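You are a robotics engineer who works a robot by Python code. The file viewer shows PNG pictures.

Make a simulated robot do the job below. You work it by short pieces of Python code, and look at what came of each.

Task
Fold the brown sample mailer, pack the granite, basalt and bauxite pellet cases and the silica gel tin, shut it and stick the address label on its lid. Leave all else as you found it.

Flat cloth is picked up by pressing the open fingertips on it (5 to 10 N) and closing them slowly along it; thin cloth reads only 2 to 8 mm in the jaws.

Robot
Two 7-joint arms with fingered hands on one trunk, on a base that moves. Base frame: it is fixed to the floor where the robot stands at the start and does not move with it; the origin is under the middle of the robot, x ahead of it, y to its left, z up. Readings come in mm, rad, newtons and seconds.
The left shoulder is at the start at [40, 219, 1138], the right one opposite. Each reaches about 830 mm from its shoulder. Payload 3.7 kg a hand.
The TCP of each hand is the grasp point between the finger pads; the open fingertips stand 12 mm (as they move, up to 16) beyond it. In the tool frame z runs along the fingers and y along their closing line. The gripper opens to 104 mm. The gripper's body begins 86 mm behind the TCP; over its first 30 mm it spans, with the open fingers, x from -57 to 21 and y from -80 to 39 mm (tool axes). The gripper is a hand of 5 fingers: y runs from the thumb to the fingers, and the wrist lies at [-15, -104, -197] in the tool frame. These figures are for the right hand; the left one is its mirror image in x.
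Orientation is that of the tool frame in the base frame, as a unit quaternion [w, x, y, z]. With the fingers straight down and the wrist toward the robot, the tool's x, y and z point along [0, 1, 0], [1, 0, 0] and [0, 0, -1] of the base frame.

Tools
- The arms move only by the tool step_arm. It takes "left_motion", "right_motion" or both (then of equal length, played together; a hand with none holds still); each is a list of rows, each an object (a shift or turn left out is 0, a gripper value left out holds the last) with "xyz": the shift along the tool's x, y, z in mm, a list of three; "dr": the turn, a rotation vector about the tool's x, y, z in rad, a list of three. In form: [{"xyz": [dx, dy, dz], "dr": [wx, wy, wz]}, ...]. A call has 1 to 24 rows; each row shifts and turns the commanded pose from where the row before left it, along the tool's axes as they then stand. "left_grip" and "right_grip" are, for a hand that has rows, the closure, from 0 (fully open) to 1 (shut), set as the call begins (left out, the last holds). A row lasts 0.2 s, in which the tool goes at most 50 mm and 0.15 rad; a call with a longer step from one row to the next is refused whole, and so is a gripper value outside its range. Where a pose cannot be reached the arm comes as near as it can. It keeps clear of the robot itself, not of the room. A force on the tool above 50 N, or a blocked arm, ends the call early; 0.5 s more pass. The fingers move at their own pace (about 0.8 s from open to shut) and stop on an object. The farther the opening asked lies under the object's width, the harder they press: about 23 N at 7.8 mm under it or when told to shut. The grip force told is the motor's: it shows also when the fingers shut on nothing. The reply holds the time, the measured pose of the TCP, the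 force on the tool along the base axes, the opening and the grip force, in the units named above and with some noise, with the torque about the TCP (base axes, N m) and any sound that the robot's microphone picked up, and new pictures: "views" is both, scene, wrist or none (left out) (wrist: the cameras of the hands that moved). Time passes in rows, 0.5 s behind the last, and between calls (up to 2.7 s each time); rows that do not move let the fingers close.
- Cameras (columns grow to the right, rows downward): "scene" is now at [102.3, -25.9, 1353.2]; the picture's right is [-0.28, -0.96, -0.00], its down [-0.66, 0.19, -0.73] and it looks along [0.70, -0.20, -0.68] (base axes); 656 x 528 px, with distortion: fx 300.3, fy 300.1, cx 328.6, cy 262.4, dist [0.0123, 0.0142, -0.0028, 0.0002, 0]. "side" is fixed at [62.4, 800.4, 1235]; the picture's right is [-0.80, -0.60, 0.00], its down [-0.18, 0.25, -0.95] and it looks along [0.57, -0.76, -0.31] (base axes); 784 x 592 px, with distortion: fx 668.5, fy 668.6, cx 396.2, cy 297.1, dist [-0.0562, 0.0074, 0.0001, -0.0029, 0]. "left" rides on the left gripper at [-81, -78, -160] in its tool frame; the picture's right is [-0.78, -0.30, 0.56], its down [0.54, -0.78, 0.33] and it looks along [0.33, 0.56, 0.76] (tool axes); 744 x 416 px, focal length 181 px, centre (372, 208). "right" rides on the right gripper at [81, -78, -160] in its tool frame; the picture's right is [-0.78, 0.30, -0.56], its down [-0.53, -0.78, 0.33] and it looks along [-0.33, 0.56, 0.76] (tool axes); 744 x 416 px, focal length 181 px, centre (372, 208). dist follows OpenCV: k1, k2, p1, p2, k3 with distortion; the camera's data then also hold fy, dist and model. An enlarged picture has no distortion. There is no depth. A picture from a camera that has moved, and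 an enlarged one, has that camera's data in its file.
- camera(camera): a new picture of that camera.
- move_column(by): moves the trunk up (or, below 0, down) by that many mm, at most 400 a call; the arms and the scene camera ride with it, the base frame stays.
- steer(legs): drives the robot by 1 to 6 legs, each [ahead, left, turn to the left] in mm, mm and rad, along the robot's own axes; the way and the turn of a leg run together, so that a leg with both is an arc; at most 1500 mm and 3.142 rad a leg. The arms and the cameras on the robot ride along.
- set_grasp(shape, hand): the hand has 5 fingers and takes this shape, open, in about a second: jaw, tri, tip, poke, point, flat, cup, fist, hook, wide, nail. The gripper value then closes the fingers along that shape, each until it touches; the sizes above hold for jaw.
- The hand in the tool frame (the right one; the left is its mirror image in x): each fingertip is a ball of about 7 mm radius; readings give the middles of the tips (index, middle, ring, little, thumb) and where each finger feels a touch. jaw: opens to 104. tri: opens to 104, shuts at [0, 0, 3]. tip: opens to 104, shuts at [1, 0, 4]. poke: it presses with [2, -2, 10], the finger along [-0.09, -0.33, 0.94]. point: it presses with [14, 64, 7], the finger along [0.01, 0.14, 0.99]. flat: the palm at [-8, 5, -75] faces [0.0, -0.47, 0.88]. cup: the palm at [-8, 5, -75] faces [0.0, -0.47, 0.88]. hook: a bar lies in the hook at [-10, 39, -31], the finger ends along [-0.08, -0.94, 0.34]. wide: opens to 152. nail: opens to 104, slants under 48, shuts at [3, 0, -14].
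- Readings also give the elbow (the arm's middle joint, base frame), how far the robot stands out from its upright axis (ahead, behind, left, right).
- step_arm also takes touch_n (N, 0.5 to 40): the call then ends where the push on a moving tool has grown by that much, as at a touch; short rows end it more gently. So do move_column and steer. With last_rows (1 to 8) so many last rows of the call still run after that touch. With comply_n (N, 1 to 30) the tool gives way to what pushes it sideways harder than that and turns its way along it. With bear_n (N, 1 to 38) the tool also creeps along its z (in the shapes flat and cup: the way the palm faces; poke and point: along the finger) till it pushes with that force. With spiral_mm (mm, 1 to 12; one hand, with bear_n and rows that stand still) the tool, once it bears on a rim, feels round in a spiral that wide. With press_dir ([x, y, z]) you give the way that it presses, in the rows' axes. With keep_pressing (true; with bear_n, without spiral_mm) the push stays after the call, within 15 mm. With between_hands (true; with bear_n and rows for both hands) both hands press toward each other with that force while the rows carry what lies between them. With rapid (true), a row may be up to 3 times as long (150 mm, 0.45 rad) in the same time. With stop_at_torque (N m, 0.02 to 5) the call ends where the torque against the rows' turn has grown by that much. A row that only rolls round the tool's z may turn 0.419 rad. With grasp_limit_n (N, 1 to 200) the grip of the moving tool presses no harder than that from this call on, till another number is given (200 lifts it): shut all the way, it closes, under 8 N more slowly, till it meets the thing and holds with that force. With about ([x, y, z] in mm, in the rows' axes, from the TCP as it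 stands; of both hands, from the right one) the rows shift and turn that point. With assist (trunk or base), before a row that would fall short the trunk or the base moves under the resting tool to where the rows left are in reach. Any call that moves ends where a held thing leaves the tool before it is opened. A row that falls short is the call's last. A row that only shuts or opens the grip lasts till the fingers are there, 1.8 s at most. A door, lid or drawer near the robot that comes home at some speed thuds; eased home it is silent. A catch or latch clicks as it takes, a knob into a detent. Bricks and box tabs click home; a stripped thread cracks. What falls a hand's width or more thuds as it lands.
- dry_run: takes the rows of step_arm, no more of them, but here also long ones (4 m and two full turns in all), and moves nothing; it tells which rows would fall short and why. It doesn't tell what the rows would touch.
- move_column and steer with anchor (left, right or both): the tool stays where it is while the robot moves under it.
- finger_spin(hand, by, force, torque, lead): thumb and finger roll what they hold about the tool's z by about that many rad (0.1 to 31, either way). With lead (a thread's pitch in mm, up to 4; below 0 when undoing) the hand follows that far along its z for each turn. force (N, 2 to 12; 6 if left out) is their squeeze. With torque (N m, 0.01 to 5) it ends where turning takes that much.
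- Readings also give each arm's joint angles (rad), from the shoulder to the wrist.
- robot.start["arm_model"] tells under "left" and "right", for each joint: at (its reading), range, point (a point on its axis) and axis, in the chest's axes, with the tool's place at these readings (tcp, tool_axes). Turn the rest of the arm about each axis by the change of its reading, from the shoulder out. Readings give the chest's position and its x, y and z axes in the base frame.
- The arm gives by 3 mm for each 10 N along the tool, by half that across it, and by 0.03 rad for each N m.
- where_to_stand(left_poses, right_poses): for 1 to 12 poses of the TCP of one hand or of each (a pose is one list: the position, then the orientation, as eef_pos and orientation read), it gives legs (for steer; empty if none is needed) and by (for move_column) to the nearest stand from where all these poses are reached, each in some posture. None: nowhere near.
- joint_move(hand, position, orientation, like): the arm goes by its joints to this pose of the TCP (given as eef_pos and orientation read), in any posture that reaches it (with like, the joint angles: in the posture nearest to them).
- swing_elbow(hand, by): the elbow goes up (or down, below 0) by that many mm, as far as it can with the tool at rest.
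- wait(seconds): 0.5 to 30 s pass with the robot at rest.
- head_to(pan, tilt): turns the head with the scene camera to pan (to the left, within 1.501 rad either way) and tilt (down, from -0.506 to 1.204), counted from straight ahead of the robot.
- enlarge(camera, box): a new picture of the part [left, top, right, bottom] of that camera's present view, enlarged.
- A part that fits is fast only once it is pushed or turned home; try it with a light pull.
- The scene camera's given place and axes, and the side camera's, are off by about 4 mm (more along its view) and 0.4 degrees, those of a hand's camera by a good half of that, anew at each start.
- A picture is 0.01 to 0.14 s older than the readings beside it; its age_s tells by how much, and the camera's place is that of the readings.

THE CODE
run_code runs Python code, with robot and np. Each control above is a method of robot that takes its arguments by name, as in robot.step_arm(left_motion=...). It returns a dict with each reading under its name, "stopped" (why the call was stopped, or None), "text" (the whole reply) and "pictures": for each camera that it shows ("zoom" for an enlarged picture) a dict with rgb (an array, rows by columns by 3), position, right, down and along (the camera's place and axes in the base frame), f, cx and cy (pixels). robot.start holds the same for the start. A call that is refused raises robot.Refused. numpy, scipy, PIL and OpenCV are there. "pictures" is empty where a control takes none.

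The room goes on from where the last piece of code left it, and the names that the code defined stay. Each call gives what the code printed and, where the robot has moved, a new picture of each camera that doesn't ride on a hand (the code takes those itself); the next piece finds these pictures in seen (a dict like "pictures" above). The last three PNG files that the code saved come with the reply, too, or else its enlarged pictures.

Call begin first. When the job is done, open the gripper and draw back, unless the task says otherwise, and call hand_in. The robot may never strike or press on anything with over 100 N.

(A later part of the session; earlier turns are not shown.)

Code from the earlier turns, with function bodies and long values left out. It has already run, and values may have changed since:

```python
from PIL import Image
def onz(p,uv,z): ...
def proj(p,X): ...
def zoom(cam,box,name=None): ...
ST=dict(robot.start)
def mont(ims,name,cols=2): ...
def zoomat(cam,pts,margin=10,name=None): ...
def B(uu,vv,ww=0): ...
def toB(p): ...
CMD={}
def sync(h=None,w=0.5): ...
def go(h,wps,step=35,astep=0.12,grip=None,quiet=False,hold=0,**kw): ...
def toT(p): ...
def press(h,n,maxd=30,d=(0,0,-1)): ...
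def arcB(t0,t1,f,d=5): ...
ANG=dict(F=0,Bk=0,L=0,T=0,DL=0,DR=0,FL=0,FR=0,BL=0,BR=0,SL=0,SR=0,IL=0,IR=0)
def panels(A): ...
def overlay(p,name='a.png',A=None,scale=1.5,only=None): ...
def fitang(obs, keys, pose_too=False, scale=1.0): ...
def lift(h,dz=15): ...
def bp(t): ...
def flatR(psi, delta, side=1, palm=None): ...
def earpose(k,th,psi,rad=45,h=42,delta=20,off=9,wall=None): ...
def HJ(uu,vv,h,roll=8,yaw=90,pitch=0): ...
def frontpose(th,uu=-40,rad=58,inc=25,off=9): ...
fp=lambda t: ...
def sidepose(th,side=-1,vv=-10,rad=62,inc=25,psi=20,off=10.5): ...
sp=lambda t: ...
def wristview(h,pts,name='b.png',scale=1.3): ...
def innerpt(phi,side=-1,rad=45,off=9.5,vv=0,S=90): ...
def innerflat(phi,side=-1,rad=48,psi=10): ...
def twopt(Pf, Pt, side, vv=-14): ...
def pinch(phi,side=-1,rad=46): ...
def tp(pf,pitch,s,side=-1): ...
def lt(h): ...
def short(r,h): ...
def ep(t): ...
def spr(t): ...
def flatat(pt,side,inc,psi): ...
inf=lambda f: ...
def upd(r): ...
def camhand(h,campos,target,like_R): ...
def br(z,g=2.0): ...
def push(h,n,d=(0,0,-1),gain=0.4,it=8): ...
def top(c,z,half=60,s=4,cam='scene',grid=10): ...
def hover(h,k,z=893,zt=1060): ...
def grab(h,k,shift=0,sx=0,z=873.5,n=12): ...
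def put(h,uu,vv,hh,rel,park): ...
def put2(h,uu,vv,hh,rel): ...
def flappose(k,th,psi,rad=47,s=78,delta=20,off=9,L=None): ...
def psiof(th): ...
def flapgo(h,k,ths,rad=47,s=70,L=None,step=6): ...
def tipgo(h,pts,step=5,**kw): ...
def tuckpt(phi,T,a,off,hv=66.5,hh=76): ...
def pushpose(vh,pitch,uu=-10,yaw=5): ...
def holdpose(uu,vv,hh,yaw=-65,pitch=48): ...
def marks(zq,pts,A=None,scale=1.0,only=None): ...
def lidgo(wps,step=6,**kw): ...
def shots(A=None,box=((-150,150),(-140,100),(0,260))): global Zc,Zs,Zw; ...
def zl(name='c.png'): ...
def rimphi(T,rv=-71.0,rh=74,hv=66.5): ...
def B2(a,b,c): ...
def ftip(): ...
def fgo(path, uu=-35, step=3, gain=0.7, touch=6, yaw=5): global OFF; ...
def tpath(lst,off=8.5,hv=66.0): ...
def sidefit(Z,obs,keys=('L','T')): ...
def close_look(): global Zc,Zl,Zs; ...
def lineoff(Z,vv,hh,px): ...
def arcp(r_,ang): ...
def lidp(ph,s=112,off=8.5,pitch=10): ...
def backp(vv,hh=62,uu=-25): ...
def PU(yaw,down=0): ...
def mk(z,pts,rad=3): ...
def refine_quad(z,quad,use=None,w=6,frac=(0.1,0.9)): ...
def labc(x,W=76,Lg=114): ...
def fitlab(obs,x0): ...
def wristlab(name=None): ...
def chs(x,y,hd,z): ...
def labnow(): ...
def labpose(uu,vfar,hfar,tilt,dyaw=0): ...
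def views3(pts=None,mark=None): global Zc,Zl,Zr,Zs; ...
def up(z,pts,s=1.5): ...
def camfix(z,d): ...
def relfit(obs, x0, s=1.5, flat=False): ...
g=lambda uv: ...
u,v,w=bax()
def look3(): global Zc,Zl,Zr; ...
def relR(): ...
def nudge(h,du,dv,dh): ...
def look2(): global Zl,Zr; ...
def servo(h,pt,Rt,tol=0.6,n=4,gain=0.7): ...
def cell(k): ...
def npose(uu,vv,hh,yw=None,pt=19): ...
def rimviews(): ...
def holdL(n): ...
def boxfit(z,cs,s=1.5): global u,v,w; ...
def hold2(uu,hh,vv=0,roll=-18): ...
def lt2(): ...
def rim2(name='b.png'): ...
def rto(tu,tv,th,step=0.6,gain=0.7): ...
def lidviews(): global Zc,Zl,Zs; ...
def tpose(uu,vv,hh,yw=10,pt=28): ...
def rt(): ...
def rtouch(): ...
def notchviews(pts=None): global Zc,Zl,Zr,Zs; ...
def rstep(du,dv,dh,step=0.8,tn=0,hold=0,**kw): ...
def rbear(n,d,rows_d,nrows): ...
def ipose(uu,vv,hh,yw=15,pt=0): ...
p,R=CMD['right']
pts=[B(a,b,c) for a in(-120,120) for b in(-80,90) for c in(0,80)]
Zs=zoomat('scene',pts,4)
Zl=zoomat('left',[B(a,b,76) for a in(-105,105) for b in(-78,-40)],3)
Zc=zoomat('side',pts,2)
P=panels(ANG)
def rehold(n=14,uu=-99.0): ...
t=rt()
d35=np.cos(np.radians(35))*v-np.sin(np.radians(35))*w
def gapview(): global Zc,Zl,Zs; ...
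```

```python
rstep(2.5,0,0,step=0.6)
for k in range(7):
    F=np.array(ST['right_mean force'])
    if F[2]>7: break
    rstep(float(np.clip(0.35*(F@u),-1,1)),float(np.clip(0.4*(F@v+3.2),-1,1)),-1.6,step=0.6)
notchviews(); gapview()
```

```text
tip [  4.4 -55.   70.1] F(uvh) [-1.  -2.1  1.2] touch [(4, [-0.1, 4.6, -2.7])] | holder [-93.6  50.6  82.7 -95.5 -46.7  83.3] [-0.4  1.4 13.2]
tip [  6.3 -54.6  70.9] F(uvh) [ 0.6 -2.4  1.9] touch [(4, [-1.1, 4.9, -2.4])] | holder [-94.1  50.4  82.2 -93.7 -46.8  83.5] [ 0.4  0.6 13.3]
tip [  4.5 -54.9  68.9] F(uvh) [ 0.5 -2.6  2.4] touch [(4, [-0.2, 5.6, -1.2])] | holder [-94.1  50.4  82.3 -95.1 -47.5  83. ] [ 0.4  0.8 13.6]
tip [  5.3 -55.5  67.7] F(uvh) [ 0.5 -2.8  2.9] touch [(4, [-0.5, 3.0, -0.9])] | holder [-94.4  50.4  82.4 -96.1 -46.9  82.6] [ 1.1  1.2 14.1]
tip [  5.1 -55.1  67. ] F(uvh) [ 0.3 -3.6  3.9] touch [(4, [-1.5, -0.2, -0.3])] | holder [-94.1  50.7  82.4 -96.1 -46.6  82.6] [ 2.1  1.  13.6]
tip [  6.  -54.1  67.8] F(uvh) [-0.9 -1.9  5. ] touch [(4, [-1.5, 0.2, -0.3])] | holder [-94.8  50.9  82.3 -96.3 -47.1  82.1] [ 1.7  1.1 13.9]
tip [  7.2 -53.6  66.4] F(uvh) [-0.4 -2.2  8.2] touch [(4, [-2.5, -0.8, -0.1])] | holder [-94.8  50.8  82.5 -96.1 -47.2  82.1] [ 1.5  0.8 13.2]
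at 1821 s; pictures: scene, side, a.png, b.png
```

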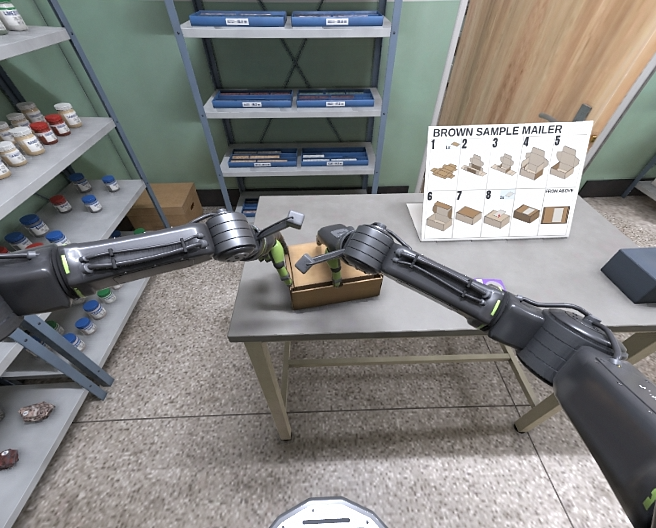

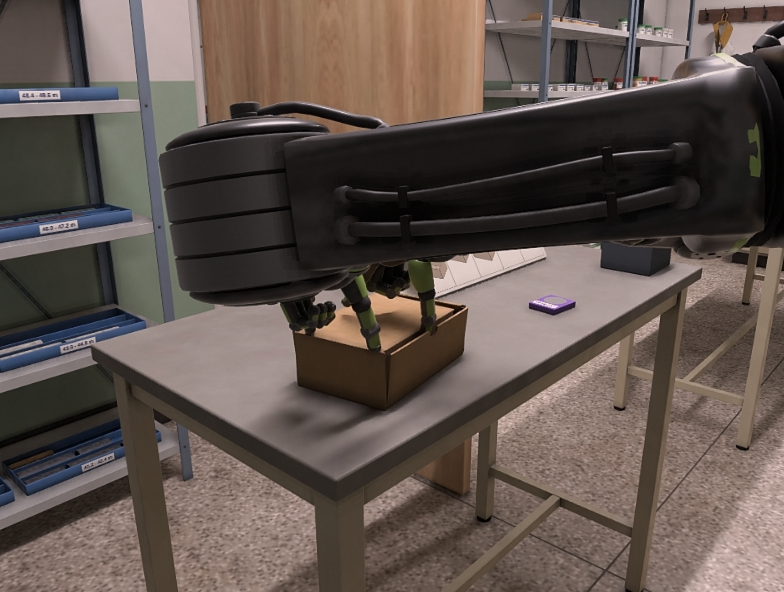

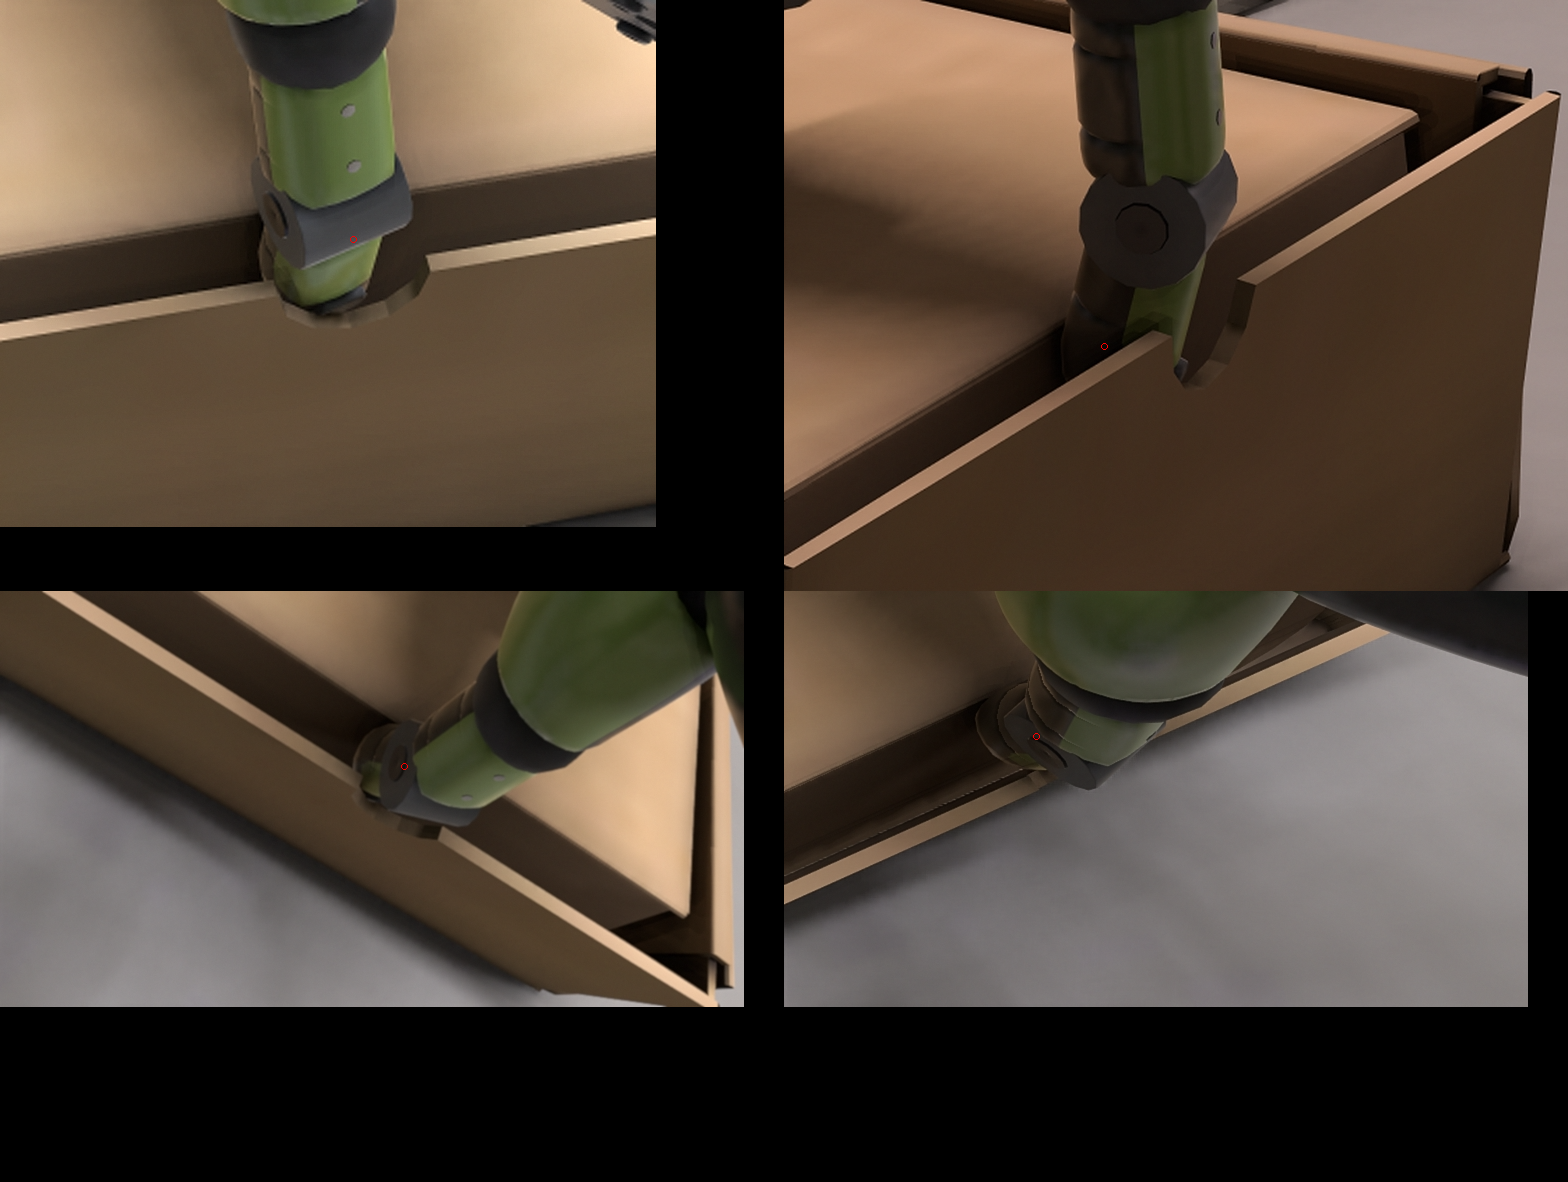

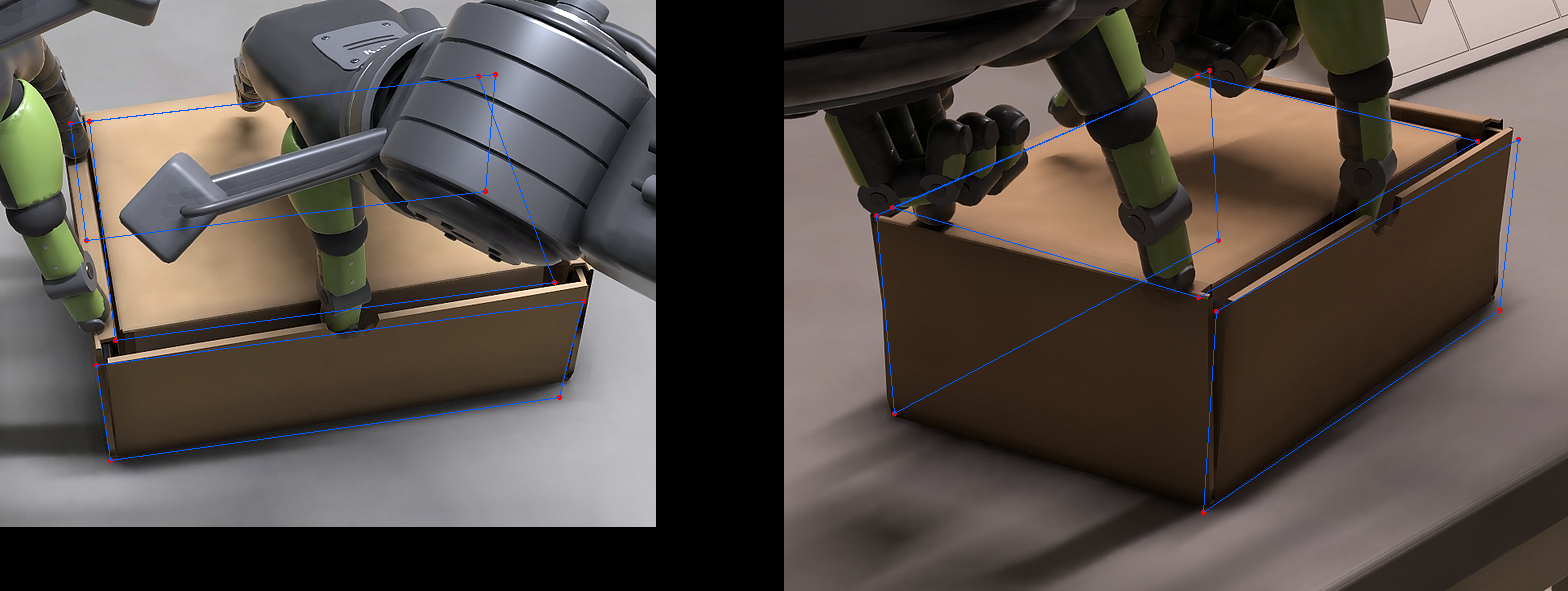

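```python
for k in range(5):
    F=np.array(ST['right_mean force'])
    rstep(0,float(np.clip(0.3*(F@v+2.8),-0.6,0.8)),2.0,step=0.7)
notchviews(); gapview()
```

```text
tip [  6.4 -54.3  65.9] F(uvh) [ 1.9 -2.1  5.7] touch [(4, [-1.7, -1.1, -0.6])] | holder [-95.2  49.9  83.3 -96.2 -47.6  82.3] [ 1.4  1.5 13.8]
tip [  5.9 -54.   66.3] F(uvh) [ 1.  -3.3  2.2] touch [(4, [-1.9, 0.3, -0.3])] | holder [-94.6  50.8  82.3 -95.7 -48.2  82. ] [ 0.8  1.4 13.3]
tip [  5.8 -55.1  68. ] F(uvh) [ 0.2 -2.3  0.2] touch [(4, [-1.1, 3.4, -1.0])] | holder [-94.   51.9  82.4 -94.8 -46.1  82. ] [ 0.7  1.9 14.2]
tip [  4.8 -55.1  70. ] F(uvh) [ 0.3 -2.6 -0.6] touch [(4, [-0.3, 6.3, -2.1])] | holder [-93.9  52.1  82.2 -95.9 -46.6  82.7] [ 1.1  1.5 13.9]
tip [  6.1 -53.4  71.8] F(uvh) [ 0.7 -2.6 -0.3] touch [(4, [0.0, 6.7, -1.8])] | holder [-93.9  51.9  82.4 -95.8 -46.8  82.6] [ 0.4  1.6 13.8]
at 1838 s; pictures: scene, side, a.png, b.png
```

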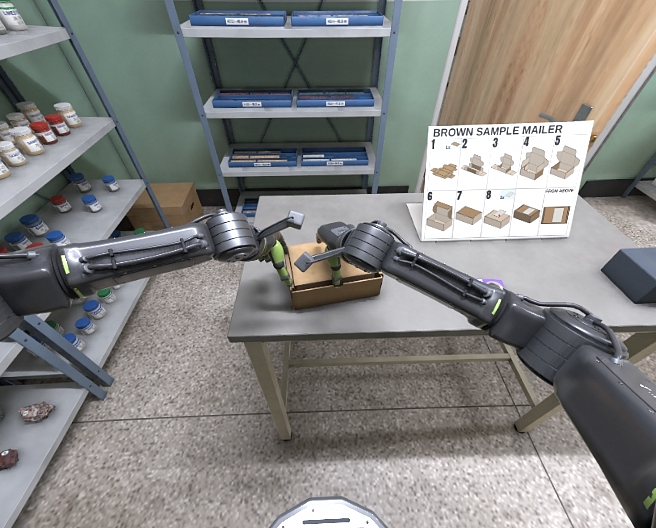

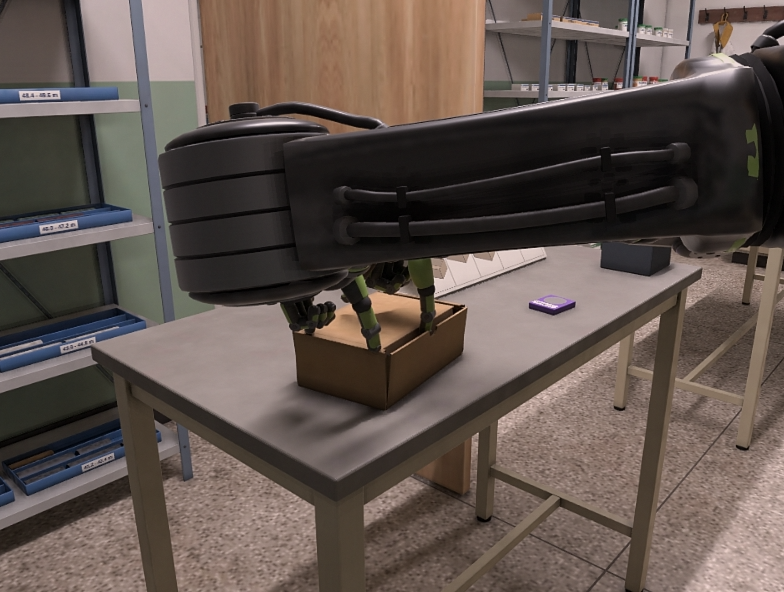

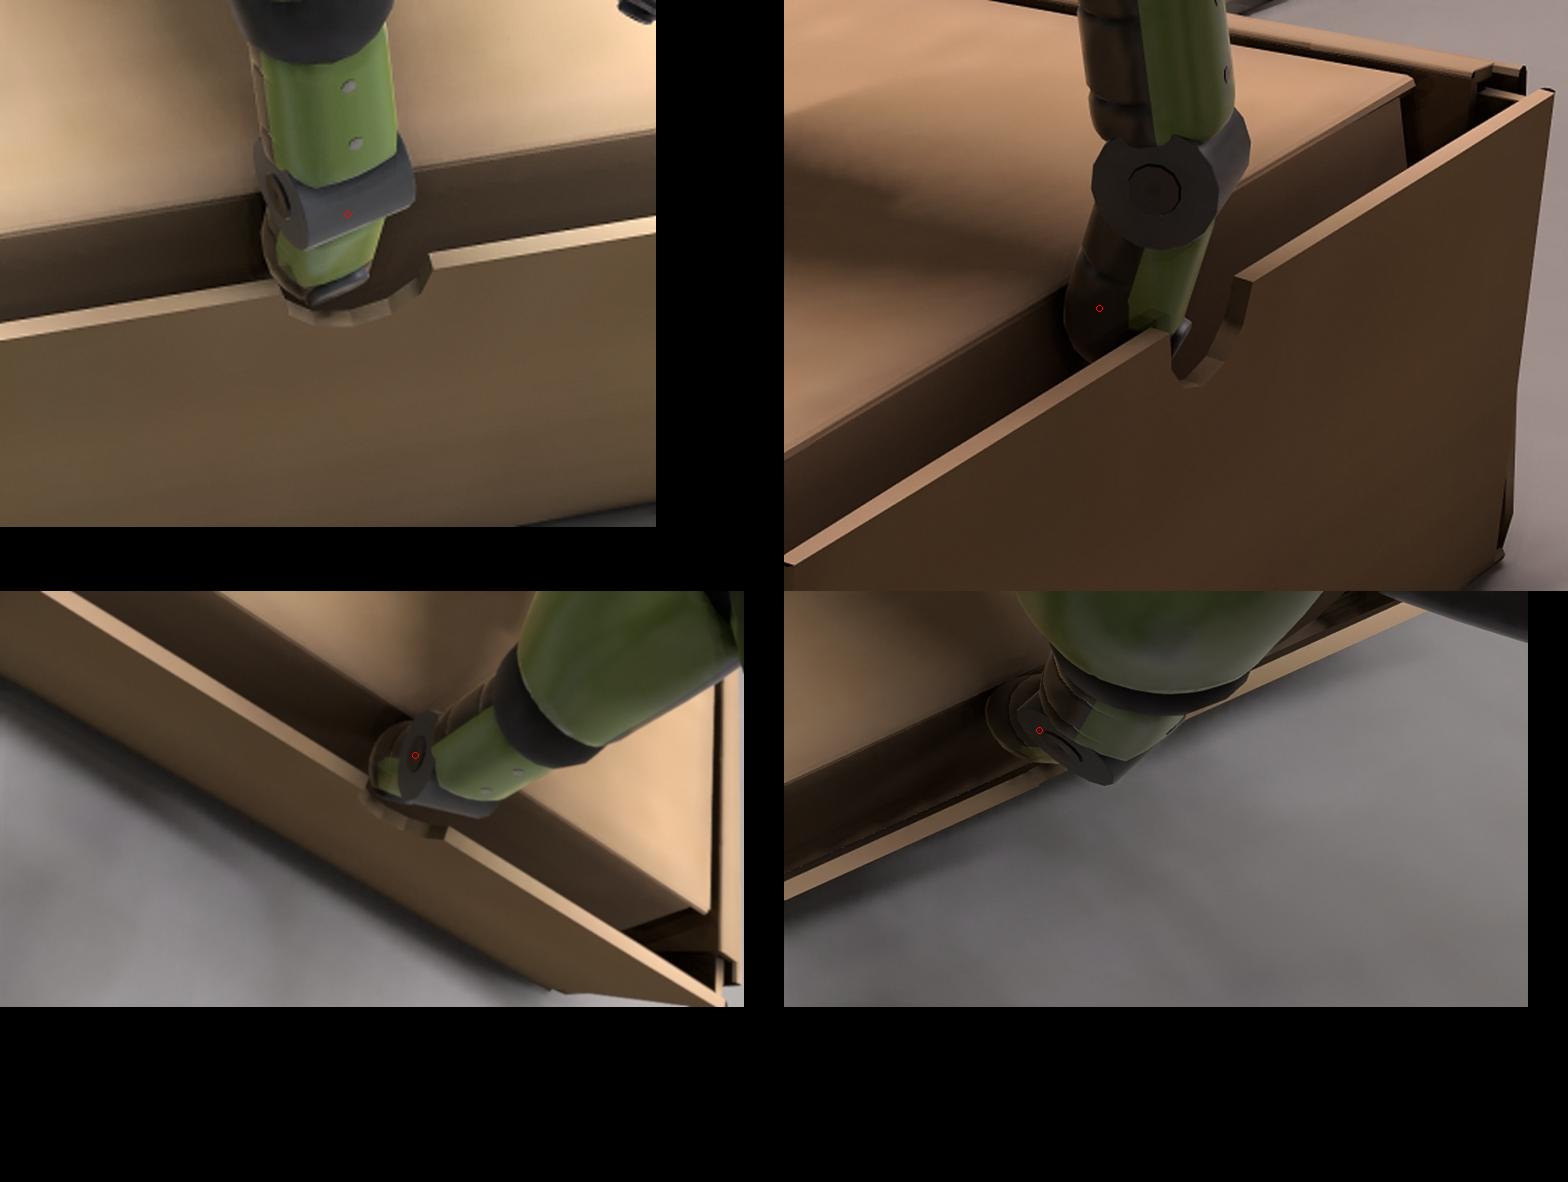

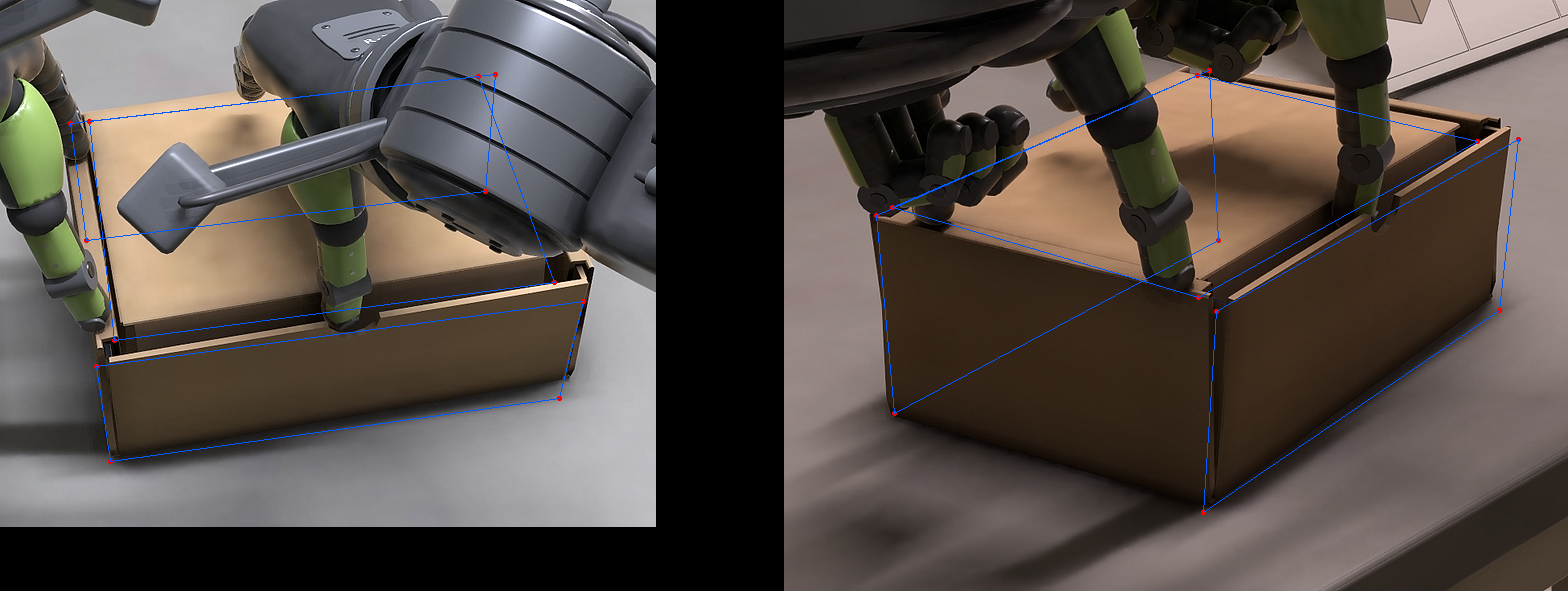

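```python
for k in range(9):
    F=np.array(ST['right_mean force'])
    if k and F@v>-0.8: break
    rstep(0,float(np.clip(0.35*(F@v+2.7)+0.15,-0.6,1.0)),2.2,step=0.7)
notchviews([B(a,b,c) for a in(-30,30) for b in(-85,-40) for c in(60,125)]); gapview()
```

```text
tip [  5.7 -53.4  73.1] F(uvh) [-0.2 -2.8 -0. ] touch [(4, [0.2, 5.2, -0.7])] | holder [-94.2  52.   81.9 -94.6 -45.9  82.5] [ 1.2  2.1 14.1]
tip [  7.4 -54.6  75.8] F(uvh) [ 0.9 -3.3  0.1] touch [(4, [-1.7, 4.9, 0.8])] | holder [-93.8  52.   82.2 -94.2 -45.5  82.1] [ 0.8  1.8 13.8]
tip [  6.9 -53.3  79.4] F(uvh) [ 0.5 -2.  -0.6] touch [(4, [-1.2, 6.5, -0.1])] | holder [-93.9  51.6  82.5 -95.7 -45.6  82.9] [ 0.4  2.3 14.4]
tip [  4.6 -54.4  79.7] F(uvh) [ 0.4 -2.5 -0.3] touch [(4, [0.5, 5.9, -0.1])] | holder [-94.1  51.2  83.1 -94.6 -45.1  82.3] [-0.7  2.9 15.2]
tip [  4.5 -53.6  81.4] F(uvh) [ 0.4 -2.3 -0.2] touch [(4, [0.5, 4.2, -0.1])] | holder [-94.1  52.4  82.3 -93.2 -45.   83. ] [ 0.   2.  14.8]
tip [  5.6 -54.   84. ] F(uvh) [ 0.8 -1.6  0.3] touch [(4, [-0.7, 6.6, -1.8])] | holder [-94.1  52.1  83.1 -95.5 -45.6  82.7] [ 0.6  2.2 14.7]
tip [  5.  -53.6  87.1] F(uvh) [ 1.  -2.3  0.1] touch [(4, [0.1, 5.1, -1.2])] | holder [-94.6  51.9  83.2 -94.3 -45.1  82.3] [ 0.6  2.6 14.5]
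tip [  5.  -52.7  88.4] F(uvh) [ 0.9 -3.   0.1] touch [(4, [0.4, 5.9, -1.9])] | holder [-94.1  52.   83.5 -95.1 -44.9  82.6] [ 0.4  2.5 14.8]
tip [  5.2 -52.2  91.6] F(uvh) [ 0.5 -2.6 -0.1] touch [(4, [0.4, 4.9, -0.9])] | holder [-94.3  52.1  83.4 -95.1 -44.8  82.6] [ 0.6  2.  14.4]
at 1864 s; pictures: scene, side, a.png, b.png
```

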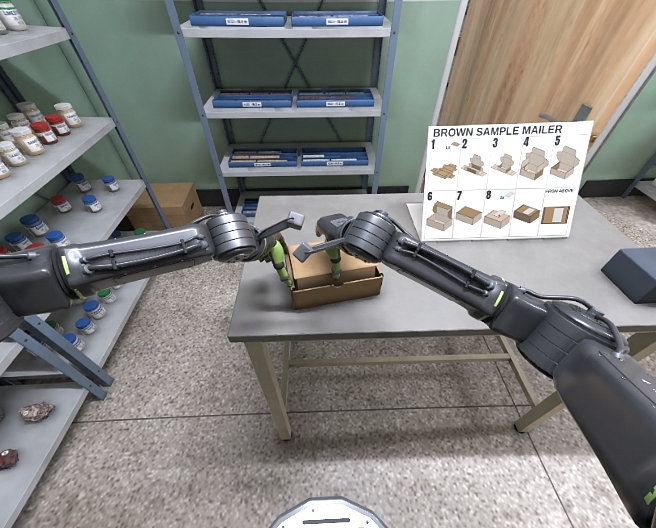

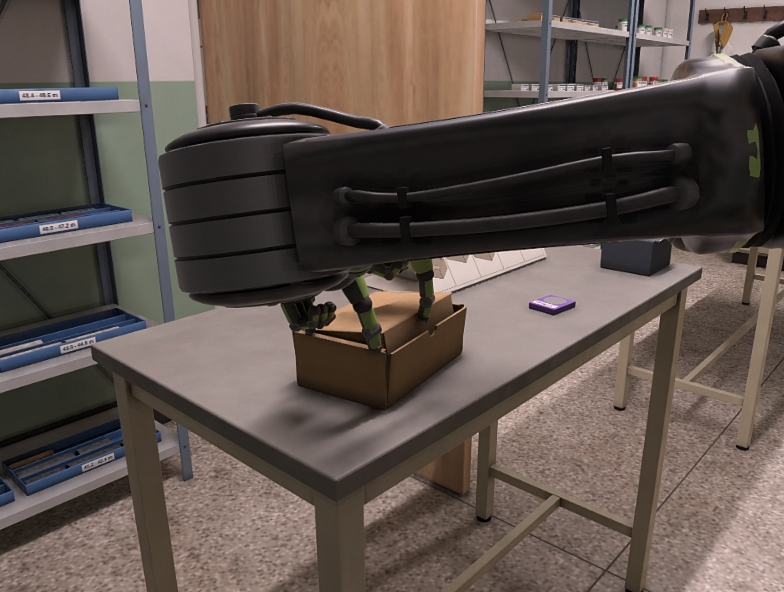

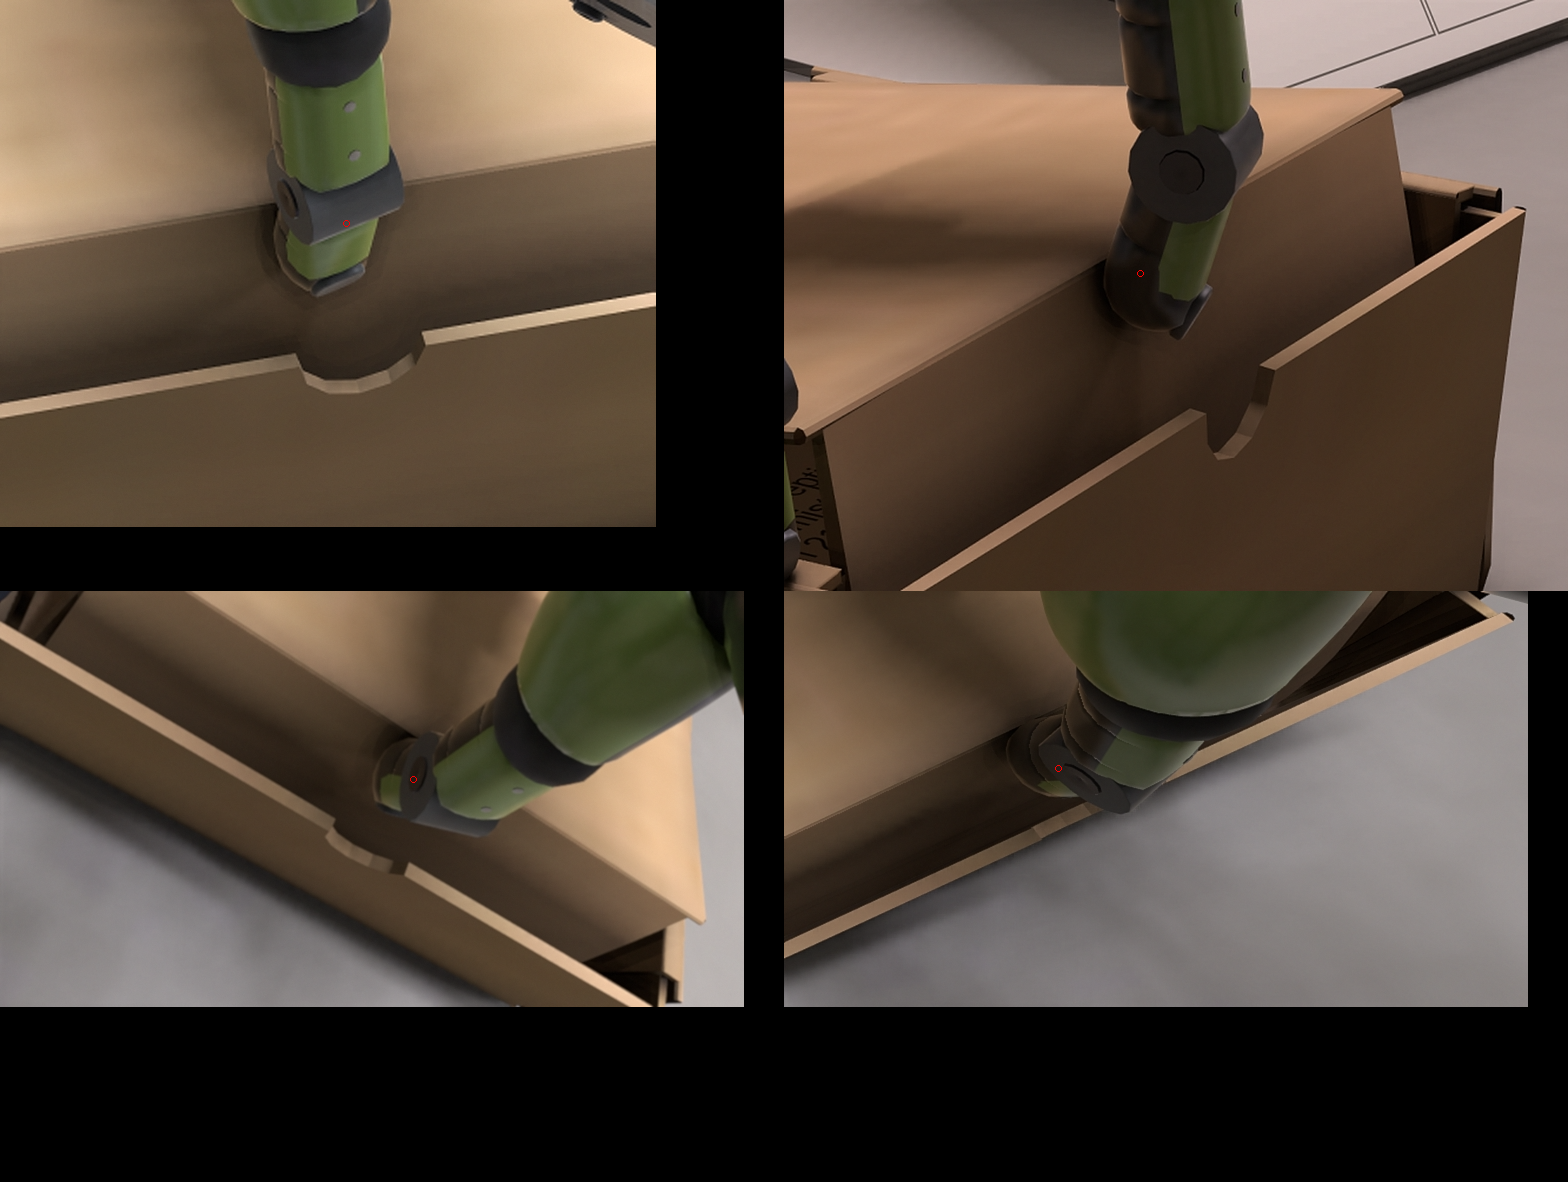

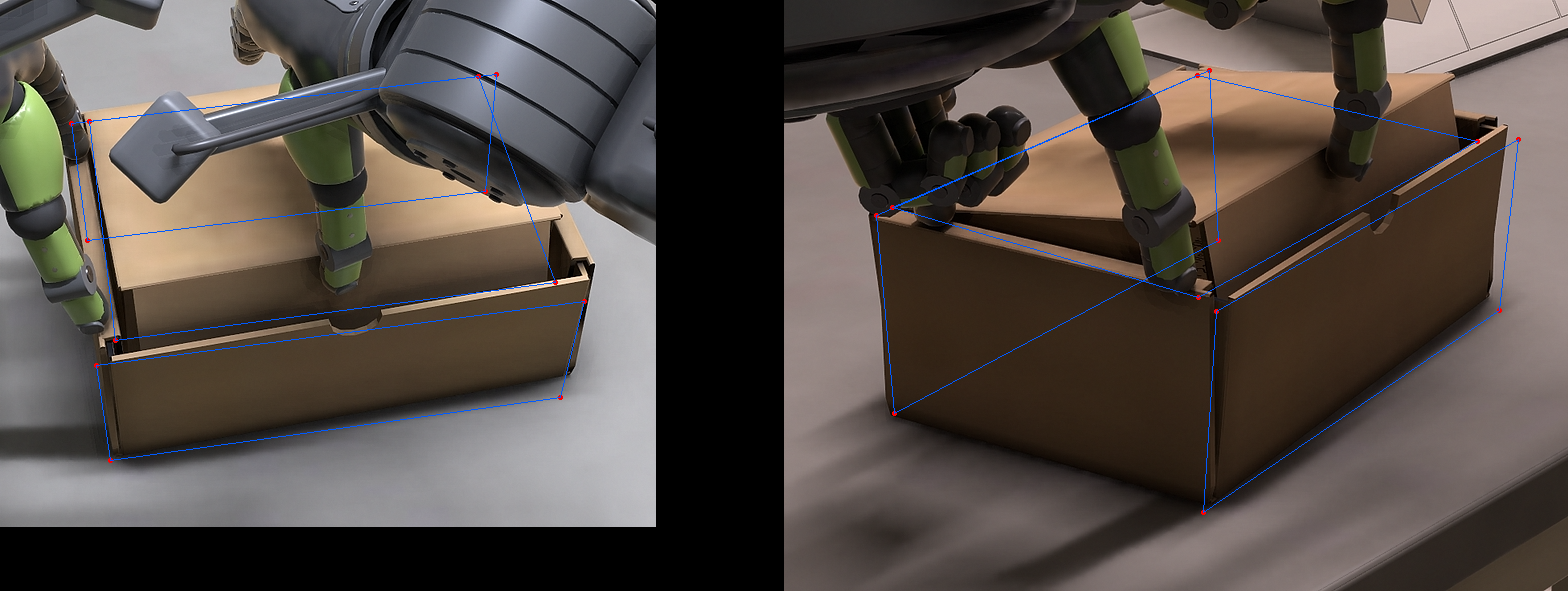

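```python
P=robot.camera(camera='side')['pictures']['side']
uv=proj(P,[B(-88,-52,88)])[0]; print(uv)
z=zoom('side',[uv[0]-22,uv[1]-17,uv[0]+22,uv[1]+17])
a=np.asarray(z['rgb']).astype(float); Image.fromarray(np.clip(255*(a/255)**0.55,0,255).astype(np.uint8)).save('a.png')
zz=z
for px_ in [(380,250),(380,300),(385,350)]:
    print([np.round(toB(onz(z,px_,860+h)),0) for h in (30,50,70)])
```

```text
[379.089 339.129]
[array([41., 42., 30.]), array([-1., 12., 50.]), array([-43., -18.,  70.])]
[array([31., 34., 30.]), array([-10.,   5.,  50.]), array([-52., -25.,  70.])]
[array([21., 27., 30.]), array([-20.,  -2.,  50.]), array([-60., -32.,  70.])]
at 1866 s; pictures: a.png
```

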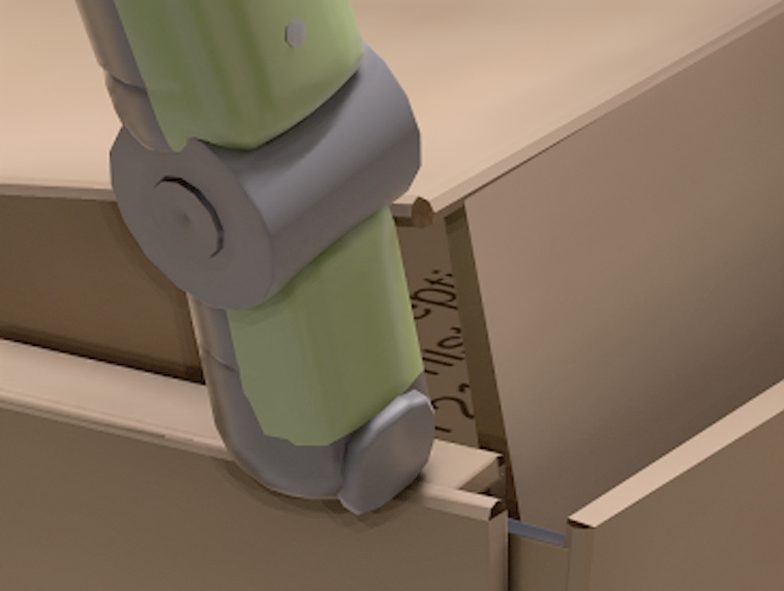

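```python
def arcstep(ds,n=2.5,hv=77):
    t=rt(); rad=np.array([t[1]-hv,t[2]-76]); rad/=np.linalg.norm(rad); tan=np.array([rad[1],-rad[0]])
    F=np.array(ST['right_mean force']); fr=np.array([F@v,F[2]])@rad
    d=tan*ds-rad*float(np.clip(0.35*(n-fr),-0.6,1.0))
    rstep(0,float(d[0]),float(d[1]),step=1.0); return fr
for k in range(12):
    fr=arcstep(3.5)
    if fr<0.5: break
notchviews([B(a,b,c) for a in(-40,40) for b in(-85,-20) for c in(60,150)]); gapview()
```

```text
tip [  5.4 -50.3  95.1] F(uvh) [ 1.3 -2.1 -0.1] touch [(4, [0.8, 7.4, -1.6])] | holder [-93.5  51.7  83.  -95.2 -46.3  82.5] [-1.2  2.6 13.9]
tip [  3.5 -51.2  99.3] F(uvh) [ 0.7 -2.1 -0.2] touch [(4, [0.4, 6.8, -1.9])] | holder [-93.6  51.9  82.9 -95.2 -45.2  82.4] [-0.1  2.2 14.2]
tip [  4.2 -49.6 101.3] F(uvh) [ 0.1 -0.5 -0.2] touch [(4, [0.4, 6.0, -2.1])] | holder [-94.   51.2  81.8 -95.  -44.6  83. ] [ 0.1  2.  14.4]
tip [  4.4 -47.6 105.6] F(uvh) [ 0.3 -1.8  0.2] touch [(4, [-0.1, 6.7, -4.3])] | holder [-94.3  51.5  81.9 -95.1 -44.4  82.7] [ 0.8  1.8 14.2]
at 1881 s; pictures: scene, side, a.png, b.png
```

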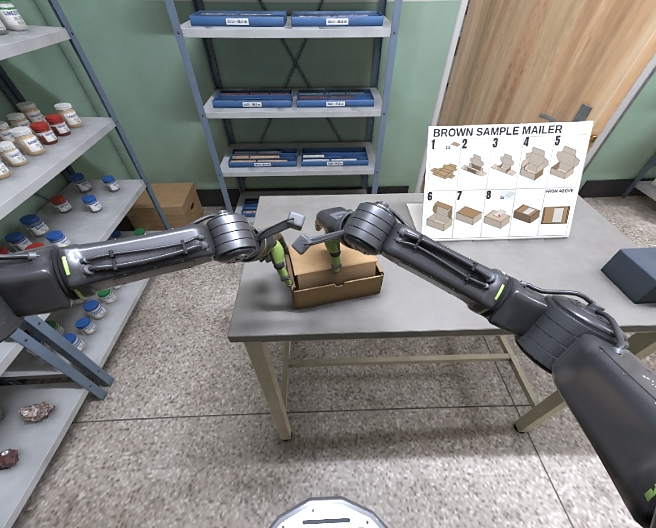

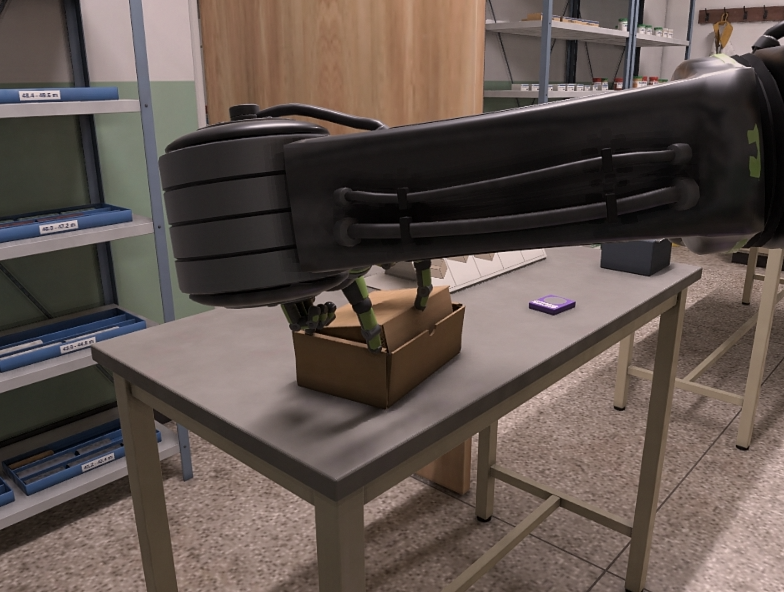

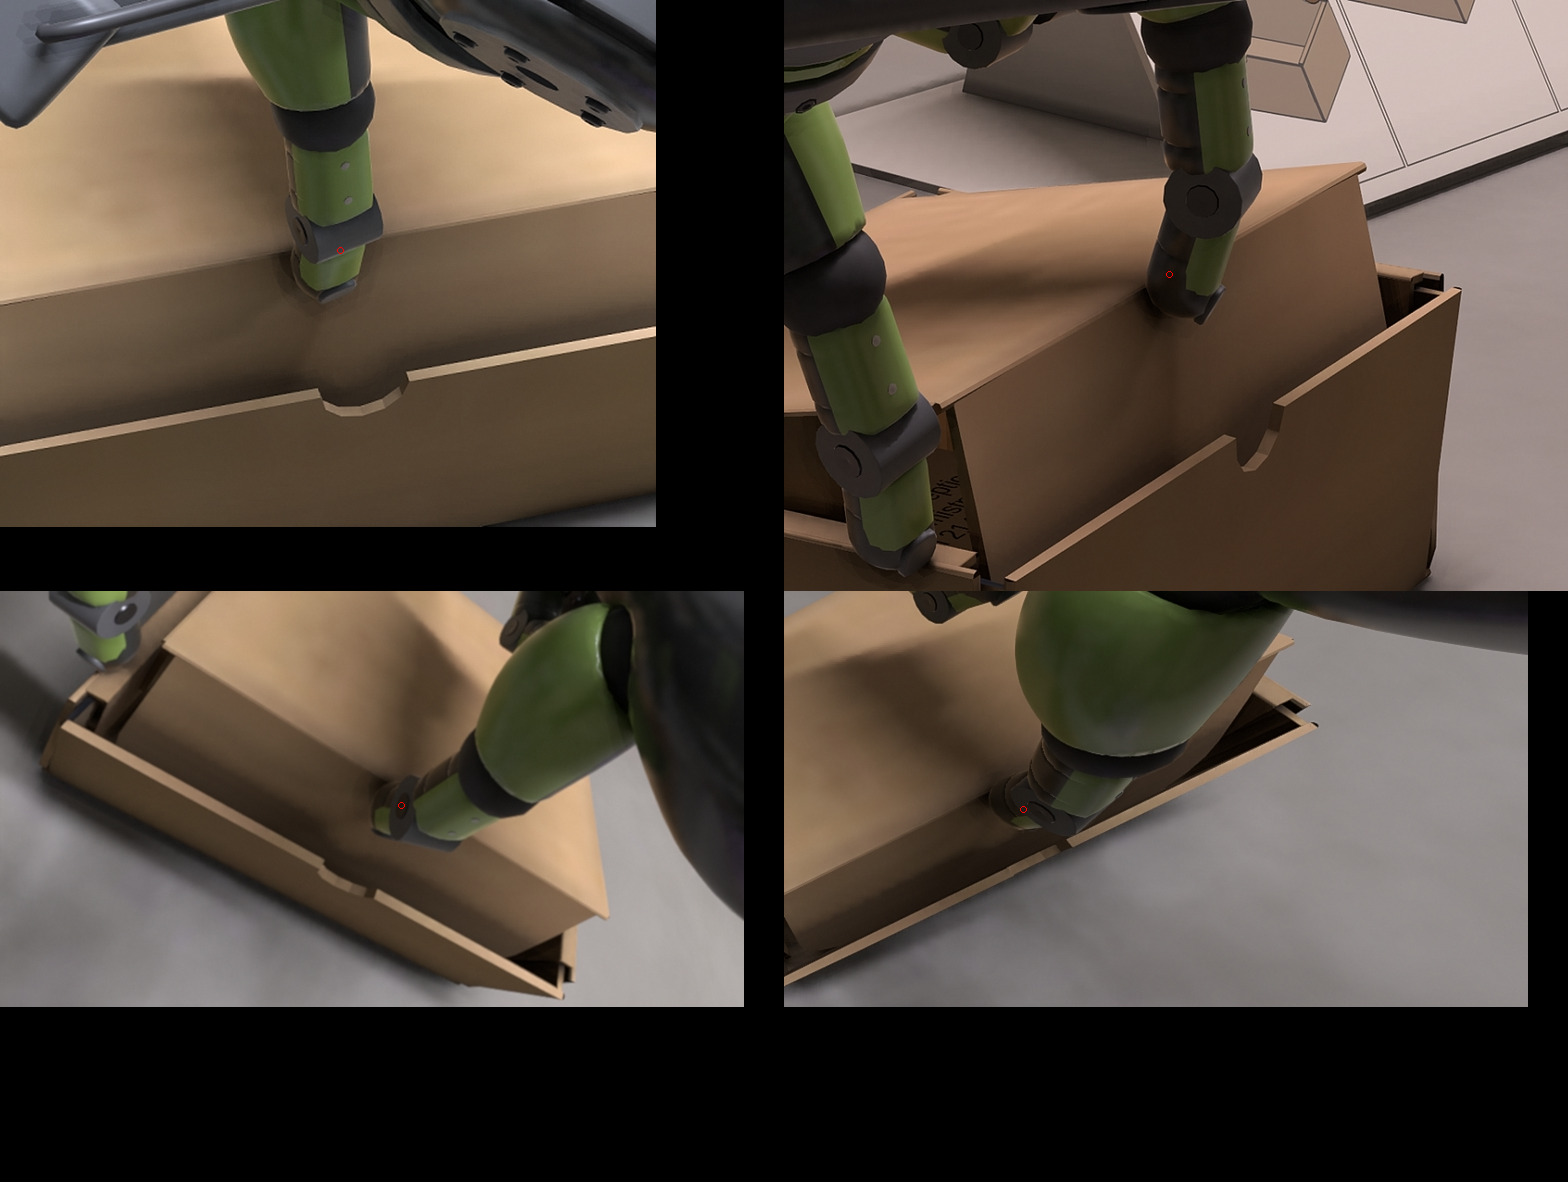

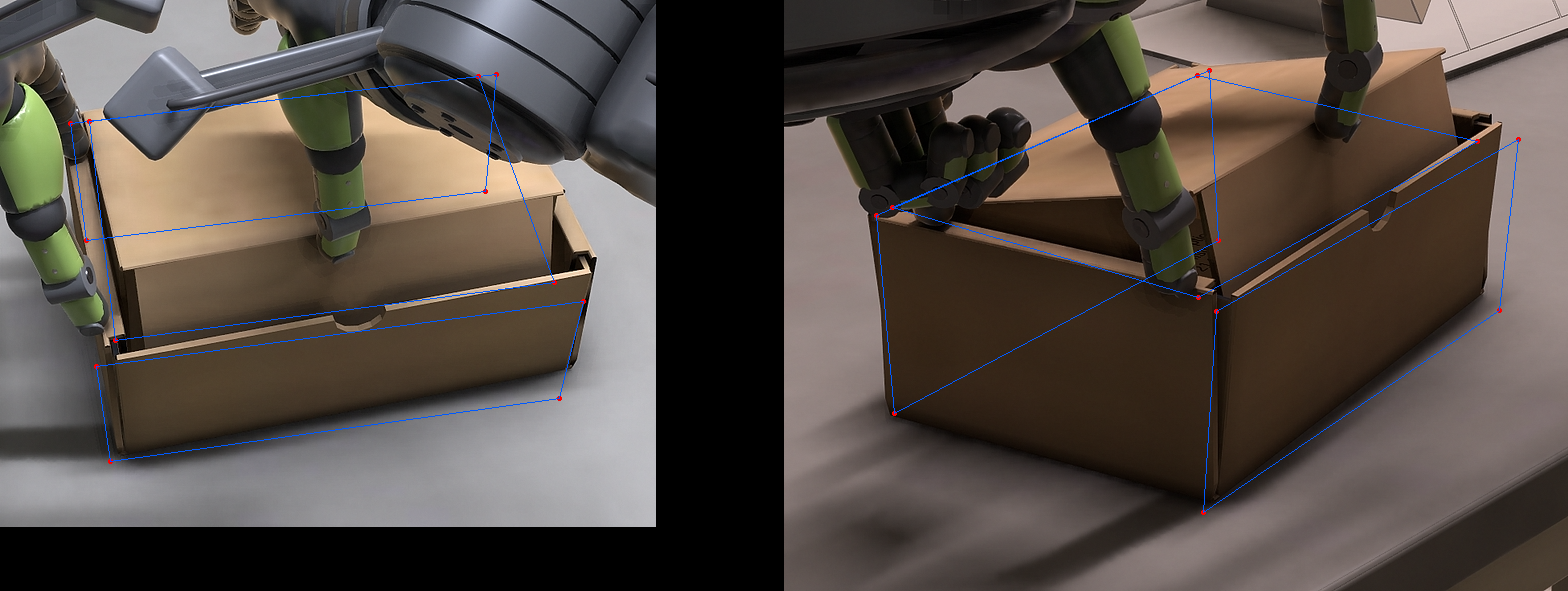

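```python
sync('right',0); p,R=CMD['right']
go('right',(p-15*v+[0,0,4],R),step=2,quiet=True)
go('right',[(p-40*v+[0,0,30],R),tpose(190,-110,190,yw=25,pt=15)],step=20,quiet=True); sync('right')
sync('left',0); p,R=CMD['left']
go('left',(p+[0,0,22]-4*u,R),step=4,quiet=True); sync('left')
pts=[B(a,b,c) for a in(-120,120) for b in(-80,100) for c in(0,110)]
Zs=zoomat('scene',pts,4); overlay(Zs,'a.png',only=['F','Bk'])
Zc=zoomat('side',pts,2); overlay(Zc,'c.png',only=['F','Bk'])
```

```text
L p=[569.1 241.8 958.2] F=[-0.2  0.  -0.7] gap=83.4 gf=0.2 |  
     err [-1.7 -0.8 -9.1] 1.1
at 1891 s; pictures: scene, side, a.png, c.png
```

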